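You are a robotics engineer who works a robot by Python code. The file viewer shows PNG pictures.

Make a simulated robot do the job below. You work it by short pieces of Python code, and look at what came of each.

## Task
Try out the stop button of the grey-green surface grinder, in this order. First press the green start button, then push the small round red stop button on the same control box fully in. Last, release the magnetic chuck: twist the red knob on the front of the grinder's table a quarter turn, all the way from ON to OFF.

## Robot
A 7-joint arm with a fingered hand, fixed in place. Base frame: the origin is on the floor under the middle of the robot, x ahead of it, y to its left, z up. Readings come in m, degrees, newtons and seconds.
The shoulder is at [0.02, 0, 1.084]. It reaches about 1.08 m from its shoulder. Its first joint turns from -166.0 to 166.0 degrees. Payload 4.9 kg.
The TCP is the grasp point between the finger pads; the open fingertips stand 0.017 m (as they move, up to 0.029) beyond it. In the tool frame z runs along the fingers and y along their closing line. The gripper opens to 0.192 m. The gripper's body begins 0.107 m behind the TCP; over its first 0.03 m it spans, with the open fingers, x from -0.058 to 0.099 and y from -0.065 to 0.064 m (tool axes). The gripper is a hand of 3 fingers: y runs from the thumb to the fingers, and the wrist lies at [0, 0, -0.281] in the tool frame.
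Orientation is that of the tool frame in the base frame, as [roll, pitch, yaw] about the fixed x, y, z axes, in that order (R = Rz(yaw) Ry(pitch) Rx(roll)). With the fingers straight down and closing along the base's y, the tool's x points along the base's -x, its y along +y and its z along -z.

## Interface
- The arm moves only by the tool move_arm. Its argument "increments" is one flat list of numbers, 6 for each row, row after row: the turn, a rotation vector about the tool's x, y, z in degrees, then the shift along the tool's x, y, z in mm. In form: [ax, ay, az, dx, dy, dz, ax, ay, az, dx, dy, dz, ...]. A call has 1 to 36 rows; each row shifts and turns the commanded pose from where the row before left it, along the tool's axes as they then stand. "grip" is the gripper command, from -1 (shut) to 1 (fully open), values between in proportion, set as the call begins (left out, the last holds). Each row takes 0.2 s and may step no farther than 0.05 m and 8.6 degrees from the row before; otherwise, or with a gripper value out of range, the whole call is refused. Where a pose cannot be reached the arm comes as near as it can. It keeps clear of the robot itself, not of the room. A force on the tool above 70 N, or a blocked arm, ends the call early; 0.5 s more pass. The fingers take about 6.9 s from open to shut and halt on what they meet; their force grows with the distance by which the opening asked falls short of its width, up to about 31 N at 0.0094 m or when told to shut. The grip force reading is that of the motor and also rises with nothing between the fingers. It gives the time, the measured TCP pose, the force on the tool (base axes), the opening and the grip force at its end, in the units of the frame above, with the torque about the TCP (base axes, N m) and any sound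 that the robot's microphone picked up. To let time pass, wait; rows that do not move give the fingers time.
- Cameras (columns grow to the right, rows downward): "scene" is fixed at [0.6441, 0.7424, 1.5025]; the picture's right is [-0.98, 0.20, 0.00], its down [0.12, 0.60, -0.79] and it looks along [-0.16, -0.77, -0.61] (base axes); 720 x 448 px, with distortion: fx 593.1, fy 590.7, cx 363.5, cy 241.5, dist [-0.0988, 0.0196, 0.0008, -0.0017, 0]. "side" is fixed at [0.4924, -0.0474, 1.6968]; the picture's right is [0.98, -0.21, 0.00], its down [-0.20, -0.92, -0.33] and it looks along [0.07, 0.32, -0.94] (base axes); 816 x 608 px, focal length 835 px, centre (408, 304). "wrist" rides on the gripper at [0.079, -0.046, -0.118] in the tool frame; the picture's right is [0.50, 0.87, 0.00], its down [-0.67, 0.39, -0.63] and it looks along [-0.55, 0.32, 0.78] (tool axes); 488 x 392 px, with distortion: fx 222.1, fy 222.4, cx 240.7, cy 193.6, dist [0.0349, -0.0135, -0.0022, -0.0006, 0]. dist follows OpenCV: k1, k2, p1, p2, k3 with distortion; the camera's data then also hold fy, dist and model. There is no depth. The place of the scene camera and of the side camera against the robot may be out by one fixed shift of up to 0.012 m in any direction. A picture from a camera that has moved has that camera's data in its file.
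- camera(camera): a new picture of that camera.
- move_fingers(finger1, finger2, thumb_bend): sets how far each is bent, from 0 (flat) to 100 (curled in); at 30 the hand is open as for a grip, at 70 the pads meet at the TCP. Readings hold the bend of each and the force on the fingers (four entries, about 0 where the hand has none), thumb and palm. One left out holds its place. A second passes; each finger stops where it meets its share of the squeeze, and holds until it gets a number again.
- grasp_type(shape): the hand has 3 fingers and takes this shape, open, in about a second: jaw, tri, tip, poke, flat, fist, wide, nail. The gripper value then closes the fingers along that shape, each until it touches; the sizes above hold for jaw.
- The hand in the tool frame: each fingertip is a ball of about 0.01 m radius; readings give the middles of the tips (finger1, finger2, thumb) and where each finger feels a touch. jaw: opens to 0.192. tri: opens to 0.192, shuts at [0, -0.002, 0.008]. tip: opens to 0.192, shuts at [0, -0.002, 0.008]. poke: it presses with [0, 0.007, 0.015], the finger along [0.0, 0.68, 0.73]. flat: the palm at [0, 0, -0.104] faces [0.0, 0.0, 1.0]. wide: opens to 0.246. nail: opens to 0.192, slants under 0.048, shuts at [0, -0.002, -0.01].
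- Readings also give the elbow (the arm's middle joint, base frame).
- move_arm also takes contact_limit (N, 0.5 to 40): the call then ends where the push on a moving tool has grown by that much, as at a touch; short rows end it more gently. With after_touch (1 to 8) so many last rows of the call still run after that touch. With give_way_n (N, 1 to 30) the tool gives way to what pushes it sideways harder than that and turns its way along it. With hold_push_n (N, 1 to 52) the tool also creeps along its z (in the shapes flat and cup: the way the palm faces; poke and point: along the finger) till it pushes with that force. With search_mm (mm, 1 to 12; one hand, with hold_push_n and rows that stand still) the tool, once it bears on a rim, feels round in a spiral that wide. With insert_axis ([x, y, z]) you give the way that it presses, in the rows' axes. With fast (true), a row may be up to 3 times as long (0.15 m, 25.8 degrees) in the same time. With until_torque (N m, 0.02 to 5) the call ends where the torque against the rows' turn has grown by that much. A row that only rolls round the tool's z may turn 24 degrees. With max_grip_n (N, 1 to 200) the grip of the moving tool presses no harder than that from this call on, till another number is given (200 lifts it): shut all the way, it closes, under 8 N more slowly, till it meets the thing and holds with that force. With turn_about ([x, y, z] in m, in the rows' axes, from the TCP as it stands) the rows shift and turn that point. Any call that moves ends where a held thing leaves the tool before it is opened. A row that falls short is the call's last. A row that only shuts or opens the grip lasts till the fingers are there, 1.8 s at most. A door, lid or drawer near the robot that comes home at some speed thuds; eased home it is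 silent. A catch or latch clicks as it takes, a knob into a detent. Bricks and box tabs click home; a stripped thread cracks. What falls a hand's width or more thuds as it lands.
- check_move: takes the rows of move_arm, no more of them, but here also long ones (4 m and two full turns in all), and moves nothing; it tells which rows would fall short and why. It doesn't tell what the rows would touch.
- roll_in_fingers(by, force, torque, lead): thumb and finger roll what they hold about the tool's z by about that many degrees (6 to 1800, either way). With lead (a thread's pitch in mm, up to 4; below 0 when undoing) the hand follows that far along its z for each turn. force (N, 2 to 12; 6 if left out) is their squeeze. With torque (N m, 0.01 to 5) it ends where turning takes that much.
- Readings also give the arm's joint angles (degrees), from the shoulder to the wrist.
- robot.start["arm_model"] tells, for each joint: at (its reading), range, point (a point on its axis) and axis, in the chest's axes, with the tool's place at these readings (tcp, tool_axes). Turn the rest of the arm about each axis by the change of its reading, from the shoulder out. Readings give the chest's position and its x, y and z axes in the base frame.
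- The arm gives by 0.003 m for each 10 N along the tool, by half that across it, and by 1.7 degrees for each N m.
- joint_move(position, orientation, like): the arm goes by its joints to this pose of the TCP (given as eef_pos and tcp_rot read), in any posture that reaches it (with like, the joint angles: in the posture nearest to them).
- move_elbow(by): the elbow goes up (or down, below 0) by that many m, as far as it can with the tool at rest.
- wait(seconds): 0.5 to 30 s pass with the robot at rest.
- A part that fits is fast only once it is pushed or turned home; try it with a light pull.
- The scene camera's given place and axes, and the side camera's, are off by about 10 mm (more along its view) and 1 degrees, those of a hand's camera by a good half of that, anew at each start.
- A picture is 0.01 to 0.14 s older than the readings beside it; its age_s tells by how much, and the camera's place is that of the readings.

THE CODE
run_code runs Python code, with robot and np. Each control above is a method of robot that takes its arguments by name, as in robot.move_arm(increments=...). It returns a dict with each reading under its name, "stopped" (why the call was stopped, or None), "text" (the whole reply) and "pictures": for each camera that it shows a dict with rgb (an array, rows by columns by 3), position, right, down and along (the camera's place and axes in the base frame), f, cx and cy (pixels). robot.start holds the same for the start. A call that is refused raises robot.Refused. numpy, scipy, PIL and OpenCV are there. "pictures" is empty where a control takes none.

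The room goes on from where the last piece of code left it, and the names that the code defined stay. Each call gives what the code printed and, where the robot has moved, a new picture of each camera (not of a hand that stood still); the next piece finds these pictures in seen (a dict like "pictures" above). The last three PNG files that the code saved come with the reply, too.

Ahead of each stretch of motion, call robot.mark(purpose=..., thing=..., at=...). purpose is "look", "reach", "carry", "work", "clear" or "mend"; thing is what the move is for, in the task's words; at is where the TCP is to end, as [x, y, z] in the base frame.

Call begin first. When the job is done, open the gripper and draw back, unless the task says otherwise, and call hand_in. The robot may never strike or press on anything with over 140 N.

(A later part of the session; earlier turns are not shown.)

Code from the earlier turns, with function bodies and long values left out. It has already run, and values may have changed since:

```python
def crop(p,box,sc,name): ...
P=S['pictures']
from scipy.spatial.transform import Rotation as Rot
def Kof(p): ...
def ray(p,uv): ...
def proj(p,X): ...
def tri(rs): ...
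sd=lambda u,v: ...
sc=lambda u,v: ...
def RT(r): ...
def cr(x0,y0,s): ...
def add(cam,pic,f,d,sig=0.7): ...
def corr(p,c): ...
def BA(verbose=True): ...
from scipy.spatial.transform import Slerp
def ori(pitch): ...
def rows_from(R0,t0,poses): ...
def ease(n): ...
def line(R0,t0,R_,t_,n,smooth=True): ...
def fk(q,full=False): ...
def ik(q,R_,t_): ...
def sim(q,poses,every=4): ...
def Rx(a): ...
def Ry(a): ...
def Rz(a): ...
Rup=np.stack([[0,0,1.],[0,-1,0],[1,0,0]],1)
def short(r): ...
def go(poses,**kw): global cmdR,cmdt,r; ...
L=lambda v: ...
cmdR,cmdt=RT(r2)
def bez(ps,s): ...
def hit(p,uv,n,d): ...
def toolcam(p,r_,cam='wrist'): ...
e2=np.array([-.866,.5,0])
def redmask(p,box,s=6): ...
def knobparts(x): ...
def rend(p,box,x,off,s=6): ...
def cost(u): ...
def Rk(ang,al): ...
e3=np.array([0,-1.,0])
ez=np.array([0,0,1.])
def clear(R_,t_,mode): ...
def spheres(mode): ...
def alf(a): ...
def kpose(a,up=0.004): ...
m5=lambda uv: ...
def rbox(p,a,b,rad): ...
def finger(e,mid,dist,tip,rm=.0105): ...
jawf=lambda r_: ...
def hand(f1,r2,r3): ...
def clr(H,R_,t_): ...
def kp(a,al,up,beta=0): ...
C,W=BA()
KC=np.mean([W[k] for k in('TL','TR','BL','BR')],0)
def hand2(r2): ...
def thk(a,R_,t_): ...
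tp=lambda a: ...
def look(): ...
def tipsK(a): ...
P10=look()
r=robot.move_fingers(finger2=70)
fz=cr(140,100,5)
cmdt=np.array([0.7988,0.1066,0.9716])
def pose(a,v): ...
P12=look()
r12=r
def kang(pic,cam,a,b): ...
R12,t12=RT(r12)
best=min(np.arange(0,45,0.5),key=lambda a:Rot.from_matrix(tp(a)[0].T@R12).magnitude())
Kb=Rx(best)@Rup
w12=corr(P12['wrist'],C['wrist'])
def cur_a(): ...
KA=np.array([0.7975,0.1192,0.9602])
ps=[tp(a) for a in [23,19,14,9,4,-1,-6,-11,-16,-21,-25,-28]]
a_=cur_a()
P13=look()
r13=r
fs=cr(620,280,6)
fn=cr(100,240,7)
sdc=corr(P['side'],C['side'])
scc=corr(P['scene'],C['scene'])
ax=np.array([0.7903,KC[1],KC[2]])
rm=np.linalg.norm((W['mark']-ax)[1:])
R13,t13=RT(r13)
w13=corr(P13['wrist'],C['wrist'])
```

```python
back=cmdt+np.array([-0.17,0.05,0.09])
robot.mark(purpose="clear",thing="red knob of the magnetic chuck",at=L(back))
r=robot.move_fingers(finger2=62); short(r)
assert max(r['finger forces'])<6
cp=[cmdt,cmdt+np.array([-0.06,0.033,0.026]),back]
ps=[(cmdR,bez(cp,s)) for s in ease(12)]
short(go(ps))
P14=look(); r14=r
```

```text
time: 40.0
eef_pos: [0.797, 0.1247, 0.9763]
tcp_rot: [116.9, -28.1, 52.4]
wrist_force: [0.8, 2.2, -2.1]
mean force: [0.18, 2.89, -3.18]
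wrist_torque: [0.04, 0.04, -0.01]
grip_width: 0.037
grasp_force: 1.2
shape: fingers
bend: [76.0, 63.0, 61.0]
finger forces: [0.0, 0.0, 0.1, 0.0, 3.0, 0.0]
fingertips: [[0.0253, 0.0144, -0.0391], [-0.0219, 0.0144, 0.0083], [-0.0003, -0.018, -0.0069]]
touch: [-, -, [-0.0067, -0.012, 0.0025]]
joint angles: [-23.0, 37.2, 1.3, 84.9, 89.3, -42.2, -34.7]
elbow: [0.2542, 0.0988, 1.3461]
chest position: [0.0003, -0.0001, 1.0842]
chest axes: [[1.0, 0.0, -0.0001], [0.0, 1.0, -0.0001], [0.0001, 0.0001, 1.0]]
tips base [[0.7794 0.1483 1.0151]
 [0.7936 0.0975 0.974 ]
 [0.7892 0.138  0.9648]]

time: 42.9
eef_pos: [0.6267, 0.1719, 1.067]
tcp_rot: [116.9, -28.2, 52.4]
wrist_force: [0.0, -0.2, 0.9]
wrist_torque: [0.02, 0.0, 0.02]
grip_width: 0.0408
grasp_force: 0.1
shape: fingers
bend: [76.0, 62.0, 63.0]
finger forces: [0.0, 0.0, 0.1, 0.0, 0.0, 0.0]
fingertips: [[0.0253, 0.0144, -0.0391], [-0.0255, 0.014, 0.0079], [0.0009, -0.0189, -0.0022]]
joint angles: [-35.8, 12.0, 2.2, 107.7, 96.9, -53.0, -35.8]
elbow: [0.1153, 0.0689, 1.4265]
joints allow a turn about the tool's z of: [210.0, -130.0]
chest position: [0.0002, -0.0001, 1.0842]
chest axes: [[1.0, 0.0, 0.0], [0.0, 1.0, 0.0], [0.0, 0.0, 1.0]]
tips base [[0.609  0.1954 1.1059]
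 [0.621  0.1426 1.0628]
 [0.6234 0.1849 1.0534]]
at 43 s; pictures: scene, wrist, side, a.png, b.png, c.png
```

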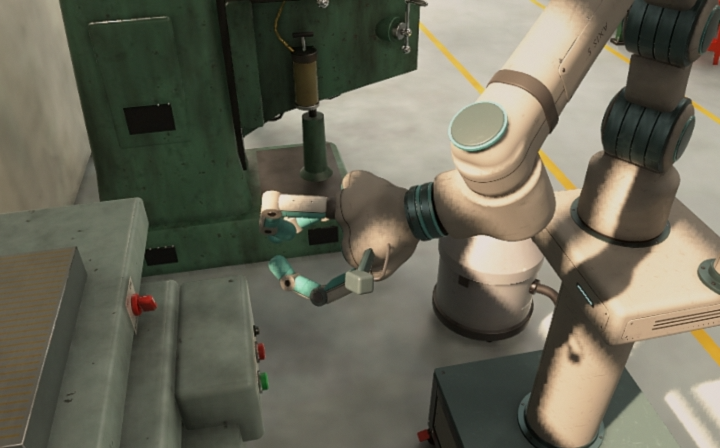

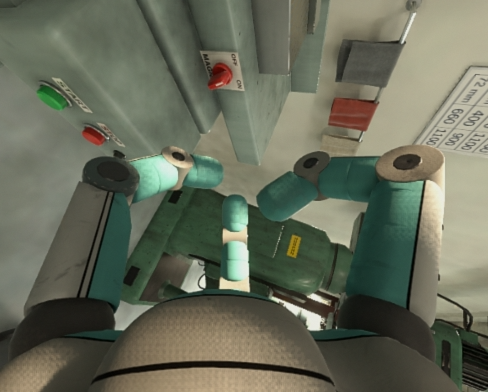

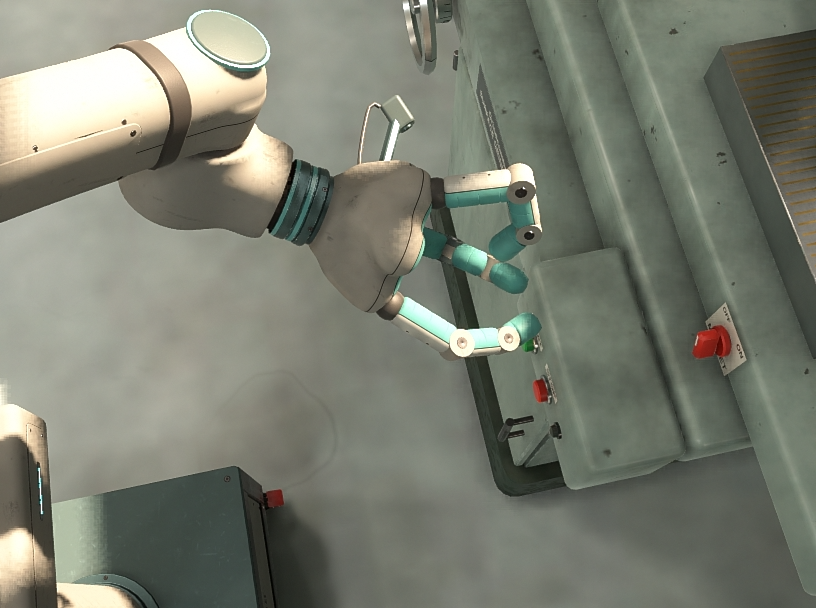

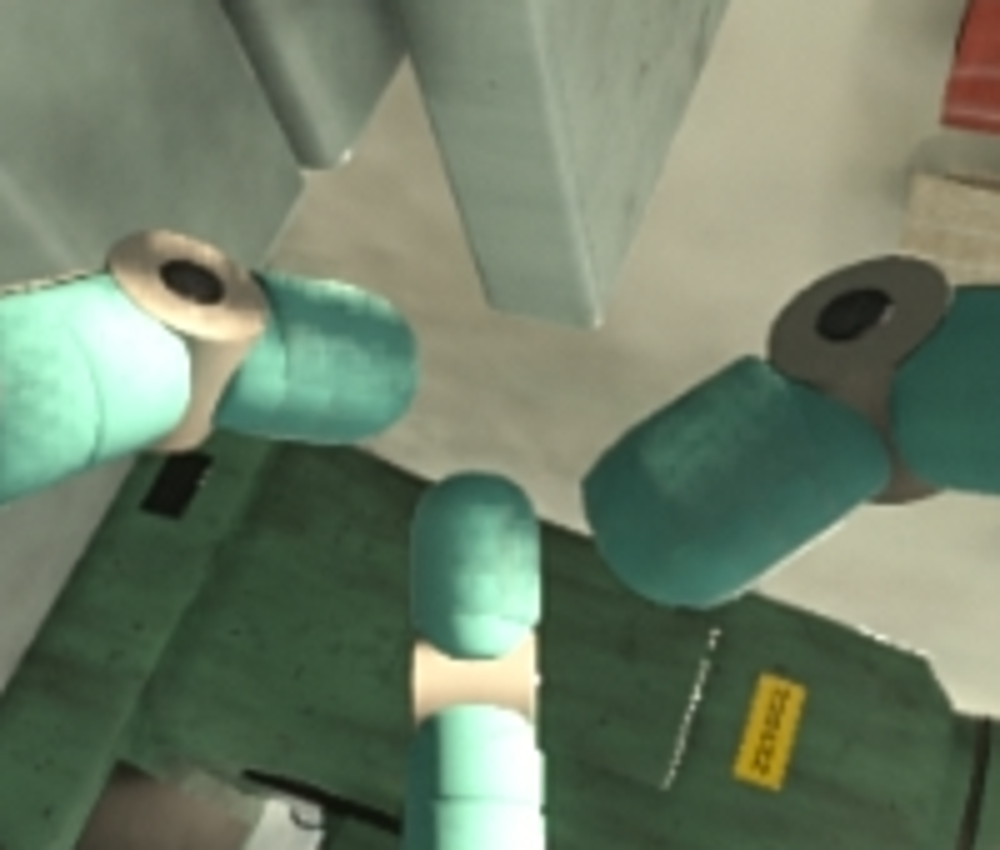

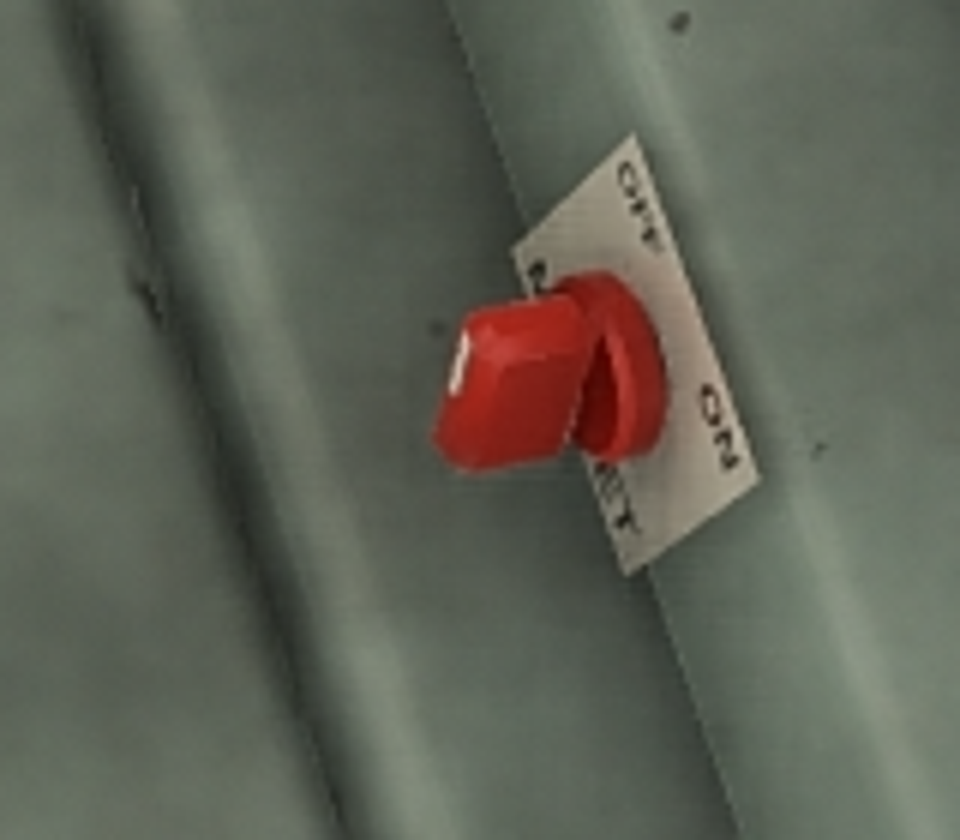

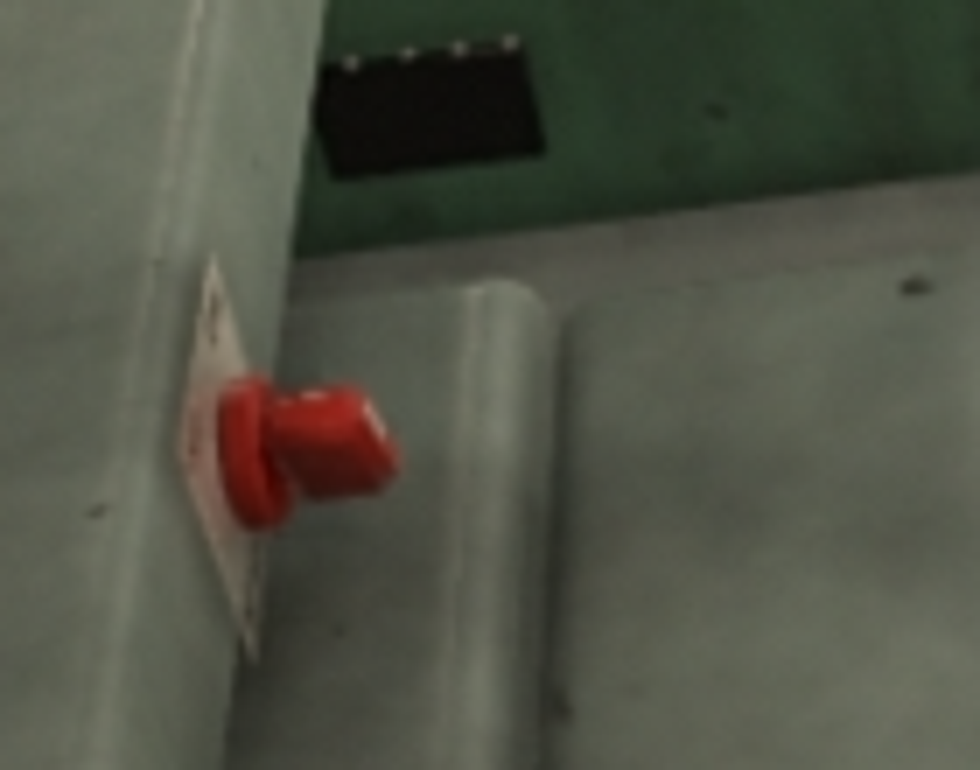

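```python
print(kang(P14['side'],'side',fs(454,394),fs(467,335)),kang(P14['scene'],'scene',fn(386,440),fn(366,400)))
a0=-22
KA=np.array([0.7975,0.1195,0.9600])
T2=np.array([-0.0252,0.0145,0.0079])+0.002*(e2*0.68+ez*0.73); T3=np.array([0.0,-0.019,-0.002])+0.002*(e3*0.4+ez*0.9)
TH=((.064,-.047),(.043,-.012),(.020,0.0)); H3=hand2(0.029)
def pose2(a,v,p):
    R_=Rx(v[0])@Rz(v[1])@Ry(v[2])@Rup@Rz(-30)
    return R_,KA+Rx(a)@Rup@np.array(p)-R_@T2
def bargap(a,R_,t_):
    K=Rx(a)@Rup
    return [round(float((rbox((h[:,:3]@R_.T+t_-KA)@K,[-.016,-.0052,-.0075],[.016,.0052,.013],.002)-h[:,3]).min())*1000,1) for h in H3]
v0=np.array([-2,-6,24.]); v1=np.array([-16,-5,27.])
for a,v,p in [(a0,v0,[.0095,.021,-.001]),(a0,v0,[.0095,.0155,-.001]),(-33,(v0+v1)/2,[.0095,.0145,-.001]),(-45,v1,[.0095,.0155,-.001]),(-45,v1,[.0095,.011,-.001]),(-45,v1,[.0095,.021,-.001])]:
    R_,t_=pose2(a,v,p); print(a,thk(a,R_,t_),clr(H3,R_,t_),bargap(a,R_,t_),ik(r13['joint angles'],R_,t_)[0].round())
```

```text
(np.float64(-25.792290095802347), array([0.7903, 0.1206, 0.9599]), array([0.7903, 0.1264, 0.9719])) (np.float64(-20.324908413919065), array([0.7903, 0.1196, 0.9584]), array([0.7903, 0.1253, 0.9738]))
-22 [ 0.0328 -0.0173 -0.003 ] [51.3, 12.5, 13.5] [52.8, 4.2, 10.7] [-20.  28.   6.  92.  70. -26.   2.]
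-22 [ 0.0328 -0.0228 -0.003 ] [49.9, 12.5, 13.5] [52.1, -1.3, 14.4] [-20.  28.   6.  92.  70. -26.   1.]
-33 [ 0.0355 -0.022  -0.0031] [47.4, 12.5, 13.7] [53.0, -2.2, 15.8] [-21.  30.   4.  91.  77. -29. -11.]
-45 [ 0.0387 -0.0184 -0.0033] [44.5, 12.5, 13.8] [54.4, -1.0, 16.3] [-22.  32.   3.  89.  82. -32. -22.]
-45 [ 0.0387 -0.0229 -0.0033] [42.2, 12.5, 13.8] [53.4, -5.5, 18.9] [-22.  32.   3.  89.  81. -32. -21.]
-45 [ 0.0387 -0.0129 -0.0033] [47.2, 12.5, 13.8] [56.0, 4.5, 13.8] [-22.  32.   3.  90.  82. -31. -22.]
at 43 s; pictures: none, as the robot has not moved
```

```python
v0=np.array([-17,-6,29.]); v1=np.array([-33,-5,33.])
for a,v,p in [(a0,v0,[.0095,.0215,-.001]),(a0,v0,[.0095,.0155,-.001]),(-33,(v0+v1)/2,[.0095,.0145,-.001]),(-45,v1,[.0095,.0155,-.001]),(-45,v1,[.0095,.011,-.001]),(-45,v1,[.0095,.021,-.001])]:
    R_,t_=pose2(a,v,p); print(a,thk(a,R_,t_),clr(H3,R_,t_),bargap(a,R_,t_),ik(r13['joint angles'],R_,t_)[0].round())
cmdR,cmdt=RT(r14)
Rg,tg2=pose2(a0,v0,[.0095,.0215,-.001])
sl=Slerp([0,1],Rot.from_matrix([cmdR,Rg])); cp=[cmdt,tg2+[-0.07,0.004,0.012],tg2]
app=[(sl(min(s*1.15,1)).as_matrix(),bez(cp,s)) for s in ease(13)]
for R_,t_ in app[-5:]: print(t_,clr(H3,R_,t_),bargap(a0,R_,t_))
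print(np.array(r14['eef_pos'])-back)
```

```text
-22 [ 0.0226 -0.0214 -0.0022] [41.8, 12.4, 12.7] [48.6, 4.3, 7.4] [-21.  33.   2.  89.  86. -32. -27.]
-22 [ 0.0226 -0.0274 -0.0022] [40.2, 12.4, 12.7] [48.7, -1.7, 13.0] [-21.  33.   2.  88.  86. -32. -27.]
-33 [ 0.025  -0.0276 -0.0022] [34.5, 12.4, 9.5] [49.9, -2.6, 14.0] [-23.  36.   1.  86.  90. -37. -37.]
-45 [ 0.0281 -0.0253 -0.0023] [26.9, 12.3, 4.3] [51.2, -1.5, 13.5] [-24.  38.   0.  83.  92. -42. -45.]
-45 [ 0.0281 -0.0298 -0.0023] [24.1, 12.3, 1.1] [51.2, -6.0, 17.4] [-25.  39.   0.  83.  92. -42. -45.]
-45 [ 0.0281 -0.0198 -0.0023] [30.4, 12.3, 8.2] [51.4, 4.0, 9.0] [-24.  38.   0.  84.  92. -42. -46.]
[0.7652 0.1368 0.9946] [69.2, 45.4, 33.3] [70.4, 22.2, 26.0]
[0.779  0.1351 0.9906] [57.6, 31.9, 24.2] [59.6, 10.6, 14.8]
[0.7894 0.1341 0.988 ] [49.3, 21.4, 19.9] [52.9, 5.2, 8.9]
[0.7961 0.1336 0.9867] [43.7, 14.8, 15.1] [49.6, 4.3, 7.6]
[0.7985 0.1335 0.9863] [41.8, 12.4, 12.7] [48.6, 4.3, 7.4]
[0.0003 0.0015 0.0008]
at 43 s; pictures: none, as the robot has not moved
```

```python
v1=np.array([-28,-5,32.])
robot.mark(purpose="mend",thing="red knob of the magnetic chuck",at=L(tg2))
short(go(app)); print(tipsK(a0),np.array(r['eef_pos'])-cmdt)
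assert not r['stopped'] and max(r['finger forces'])<5
ps=[pose2(a0,v0,[.0095,y,-.001]) for y in (.0195,.0175,.0155)]
ps+=[pose2(a0+(-45-a0)*s,v0+(v1-v0)*s,[.0095,.0155-.002*s,-.001]) for s in np.arange(1,8)/7]
ps+=[pose2(-45,v1,[.0095,y,-.001]) for y in (.0125,.0115,.0105,.0095)]
robot.mark(purpose="mend",thing="red knob of the magnetic chuck",at=L(ps[-1][1]))
short(go(ps,contact_limit=12)); print(tipsK(-45),np.array(r['eef_pos'])-ps[-1][1])
P15=look(); r15=r
```

```text
time: 45.8
eef_pos: [0.7988, 0.1338, 0.9855]
tcp_rot: [122.9, -36.3, 54.3]
wrist_force: [0.3, 0.8, -0.1]
wrist_torque: [-0.02, 0.03, -0.02]
grip_width: 0.0408
grasp_force: 0.1
shape: fingers
bend: [76.0, 62.0, 63.0]
finger forces: [0.0, 0.1, 0.0, 0.0, 0.1, 0.1]
fingertips: [[0.0253, 0.0144, -0.0391], [-0.0255, 0.014, 0.0079], [0.0009, -0.0189, -0.0022]]
joint angles: [-20.8, 31.6, 3.8, 87.5, 86.8, -31.7, -27.7]
elbow: [0.2376, 0.0849, 1.3633]
joints allow a turn about the tool's z of: [240.0, -140.0]
chest position: [0.0003, -0.0001, 1.0842]
chest axes: [[1.0, 0.0, -0.0001], [0.0, 1.0, -0.0001], [0.0001, 0.0001, 1.0]]
tips base [[0.7789 0.1489 1.0273]
 [0.7958 0.1052 0.9764]
 [0.7945 0.1485 0.9742]]

[[ 0.0735 -0.0021 -0.0186]
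 [ 0.0099  0.0194 -0.0017]
 [ 0.024  -0.0216 -0.003 ]] [ 0.0003  0.0003 -0.0008]
time: 49.1
eef_pos: [0.799, 0.149, 0.9807]
tcp_rot: [118.2, -25.6, 56.2]
wrist_force: [-2.7, -7.1, 7.1]
wrist_torque: [-0.26, 0.07, -0.08]
grip_width: 0.0408
grasp_force: 5.0
shape: fingers
bend: [76.0, 61.0, 63.0]
finger forces: [0.0, 9.7, 0.1, 0.1, 0.0, 0.0]
fingertips: [[0.0253, 0.0144, -0.0391], [-0.0261, 0.0147, 0.0108], [0.0, -0.0201, -0.0019]]
touch: [-, [-0.0237, 0.008, 0.0094], -]
joint angles: [-23.7, 36.0, 2.3, 83.7, 91.9, -39.3, -41.2]
elbow: [0.2476, 0.1004, 1.3507]
joints allow a turn about the tool's z of: [220.0, -130.0]
chest position: [0.0001, -0.0002, 1.0842]
chest axes: [[1.0, 0.0, 0.0001], [0.0, 1.0, 0.0001], [-0.0001, -0.0001, 1.0]]
heard: click
tips base [[0.7812 0.1722 1.0197]
 [0.7977 0.1175 0.9765]
 [0.7938 0.1613 0.9655]]

[[ 0.0795  0.005  -0.0163]
 [ 0.0102  0.0131  0.0002]
 [ 0.0334 -0.0256 -0.0037]] [ 0.0001 -0.0021  0.0038]
at 49 s; pictures: scene, wrist, side, a.png, b.png, c.png
```

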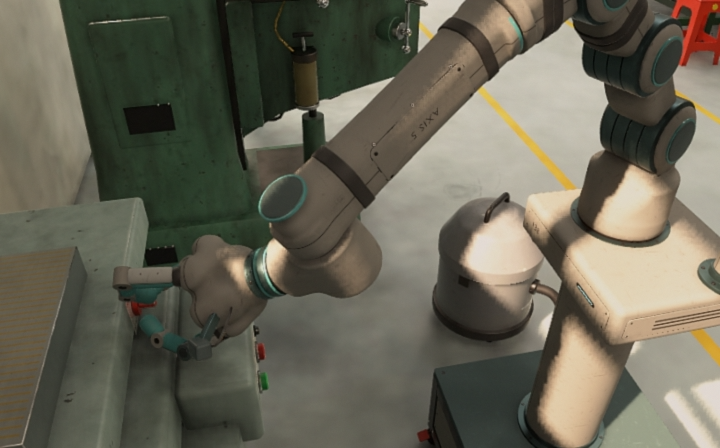

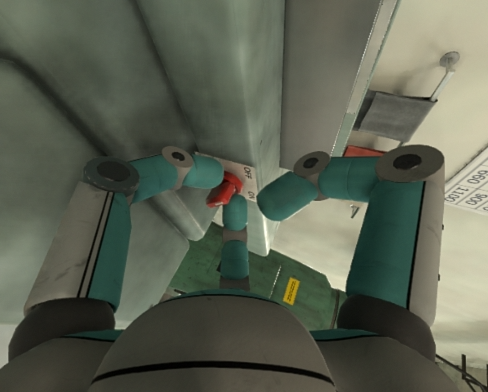

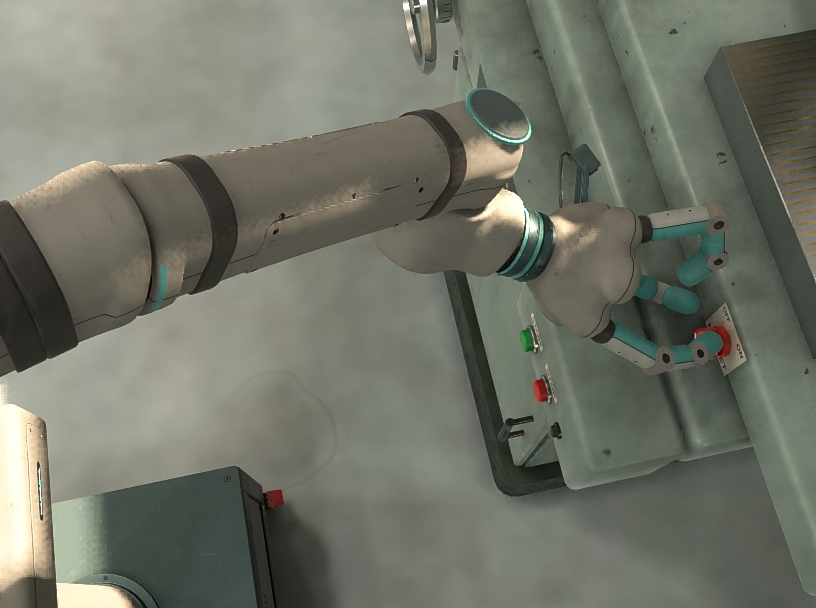

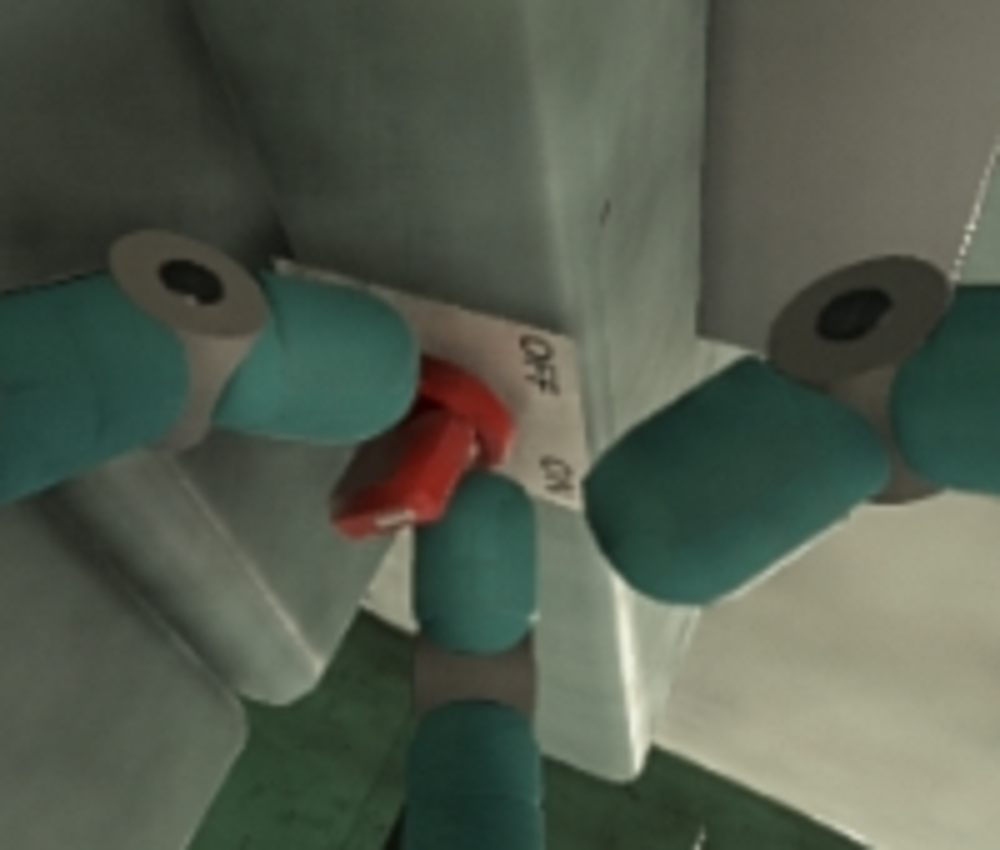

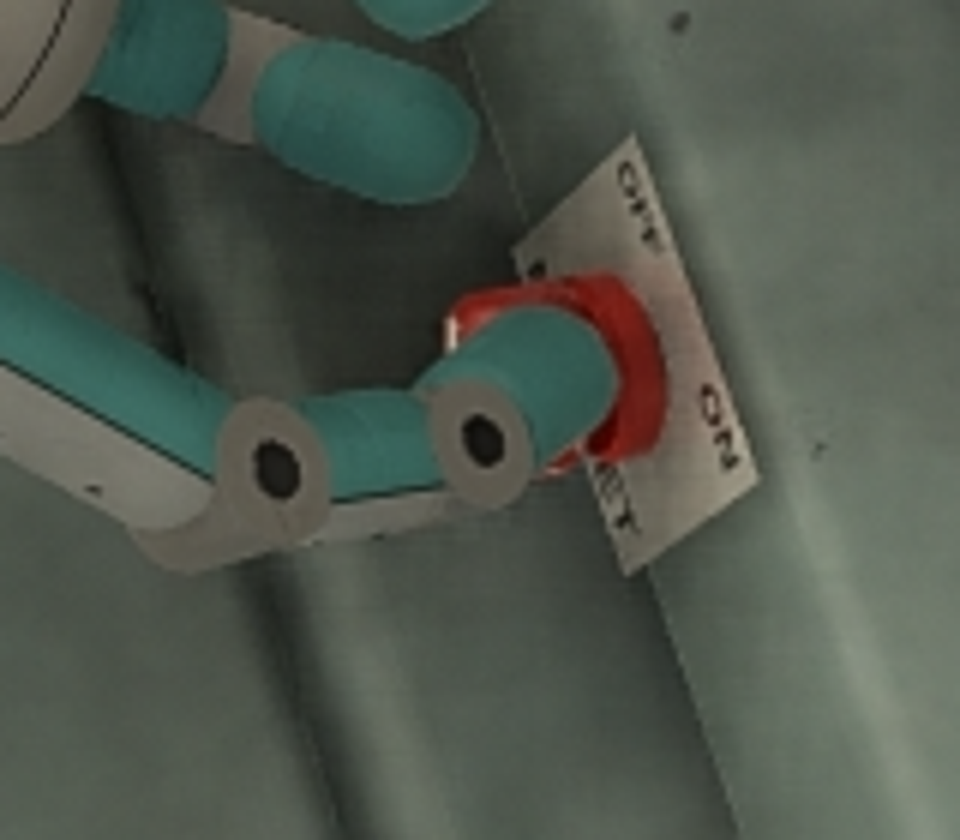

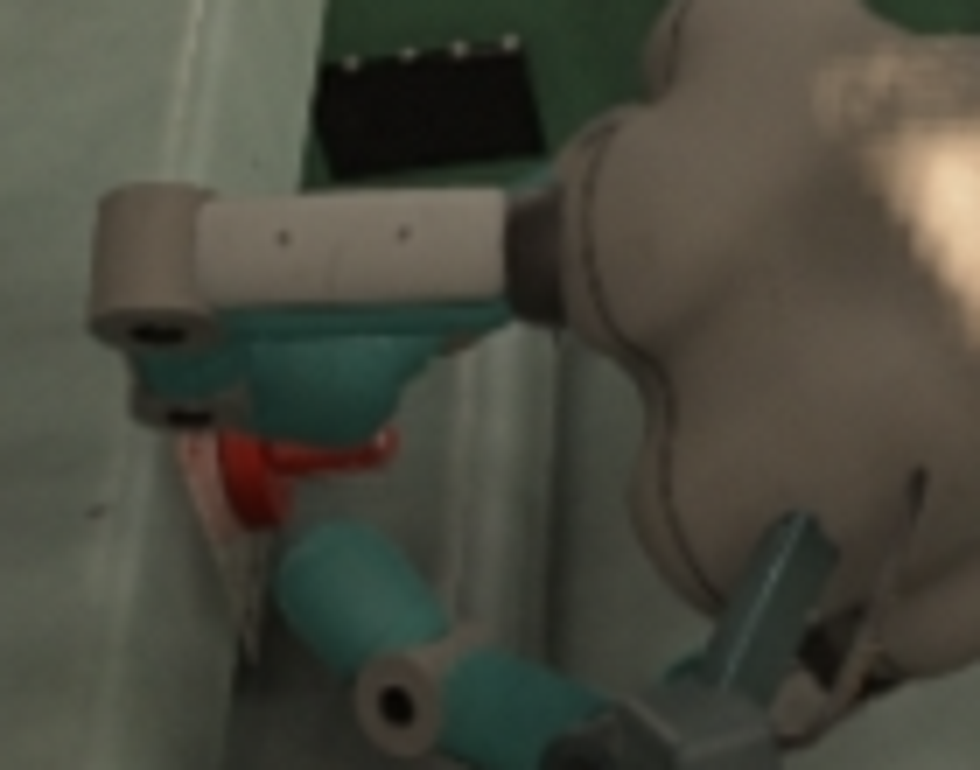

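```python
yk=(Rx(-45)@Rup)[:,1]
back=cmdt+np.array([-0.20,0.0,0.11])
robot.mark(purpose="clear",thing="red knob of the magnetic chuck",at=L(back))
p1=cmdt+0.012*yk+[-0.002,0,0]
ps=[(cmdR,cmdt+0.003*yk),(cmdR,cmdt+0.008*yk),(cmdR,p1)]
cp=[p1,p1+np.array([-0.06,0,0.008])+0.008*yk,back]
ps+=[(cmdR,bez(cp,s)) for s in ease(11)]
short(go(ps))
assert not r['stopped']
r=robot.grasp_type(shape='jaw'); short(r)
P16=look()
crop(P16['side'],(490,280,770,480),4,'a.png')
```

```text
time: 52.3
eef_pos: [0.5991, 0.1519, 1.0867]
tcp_rot: [118.7, -25.8, 56.3]
wrist_force: [0.0, 0.0, 0.1]
wrist_torque: [-0.03, 0.03, 0.01]
grip_width: 0.0409
grasp_force: 0.1
shape: fingers
bend: [76.0, 62.0, 63.0]
finger forces: [0.1, 0.1, 0.1, 0.0, 0.1, 0.0]
fingertips: [[0.0253, 0.0144, -0.0391], [-0.025, 0.0139, 0.0082], [0.0, -0.0201, -0.0019]]
joint angles: [-33.7, 2.5, 3.0, 114.2, 98.7, -47.6, -43.1]
elbow: [0.0734, 0.0359, 1.4408]
joints allow a turn about the tool's z of: [220.0, -120.0]
chest position: [0.0002, -0.0001, 1.0842]
chest axes: [[1.0, 0.0, 0.0], [0.0, 1.0, -0.0001], [0.0, 0.0001, 1.0]]
tips base [[0.5814 0.1747 1.126 ]
 [0.5962 0.1225 1.0833]
 [0.5937 0.1642 1.0716]]

time: 53.2
eef_pos: [0.5994, 0.1519, 1.0865]
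tcp_rot: [118.8, -25.9, 56.4]
wrist_force: [0.2, 0.2, 0.4]
wrist_torque: [0.02, 0.0, -0.02]
grip_width: 0.1844
grasp_force: 0.1
shape: jaw
bend: [31.0, 31.0, 32.0]
finger forces: [0.0, 0.0, 0.1, 0.0, 0.0, 0.1]
fingertips: [[0.09, 0.0521, 0.0077], [-0.0904, 0.0522, 0.0078], [0.0002, -0.1051, 0.0076]]
joint angles: [-33.7, 2.6, 3.0, 114.2, 98.8, -47.6, -43.2]
elbow: [0.0734, 0.0359, 1.4408]
chest position: [0.0002, -0.0001, 1.0842]
chest axes: [[1.0, 0.0, 0.0], [0.0, 1.0, -0.0001], [0.0, 0.0001, 1.0]]
tips base [[0.6606 0.1864 1.1635]
 [0.5709 0.0512 1.0848]
 [0.586  0.2112 1.0004]]
at 53 s; pictures: scene, wrist, side, b.png, c.png, a.png
```

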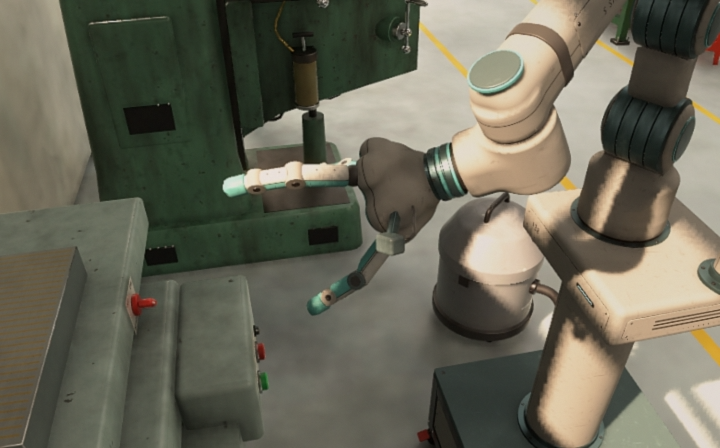

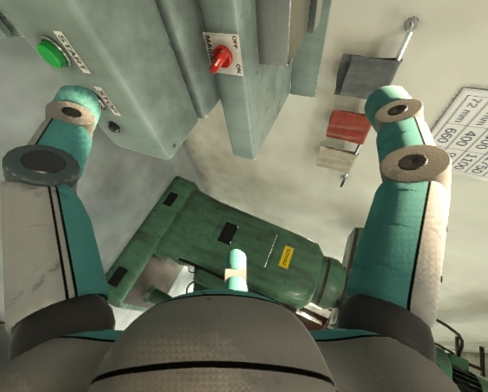

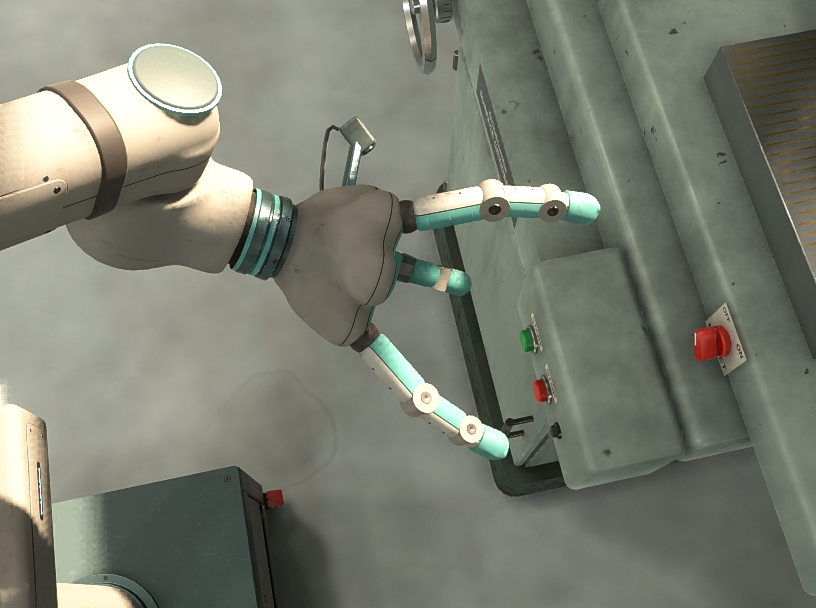

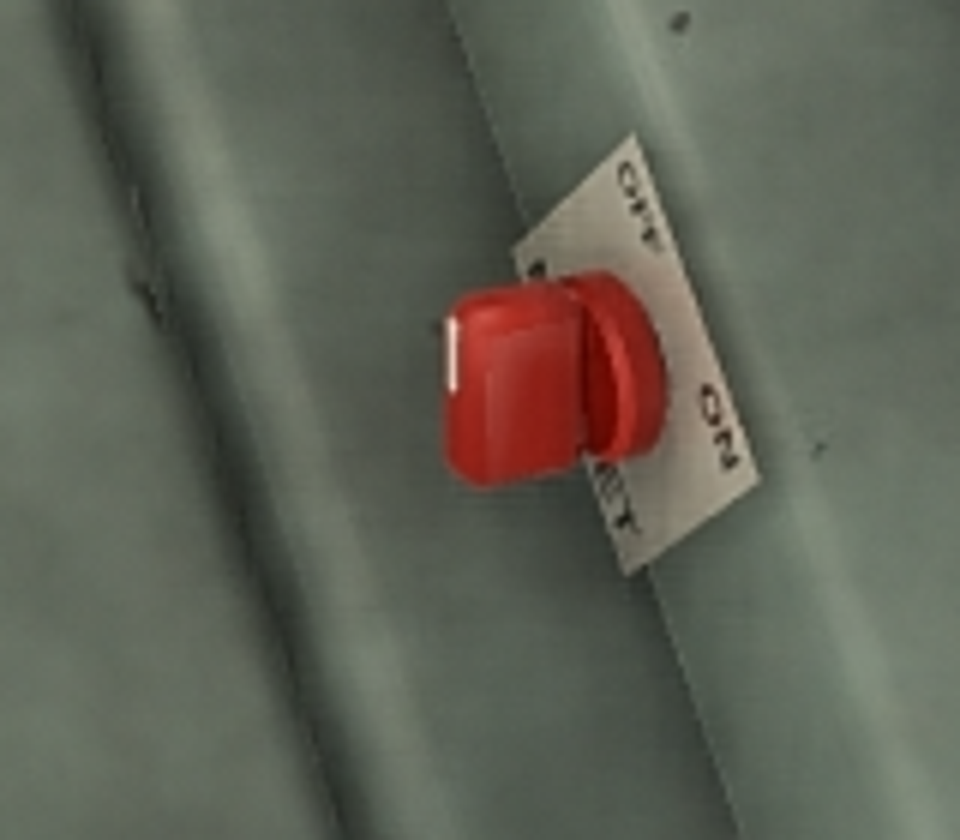

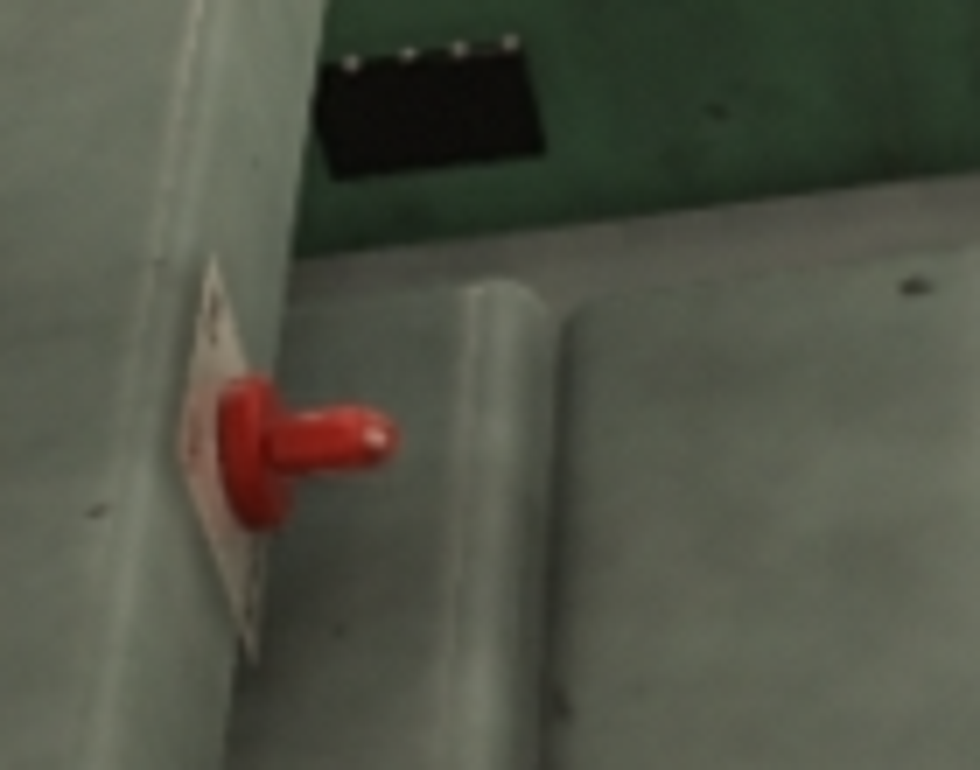

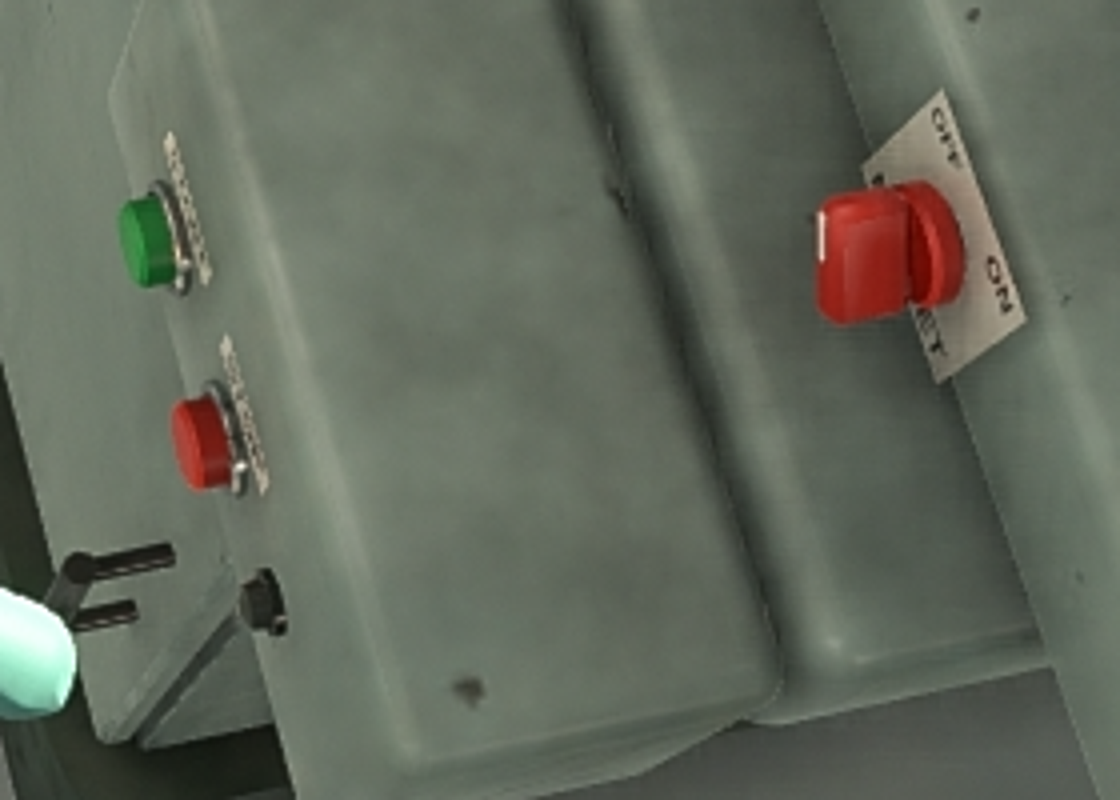

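Request:
hand_in()

```text
Handed in.
```

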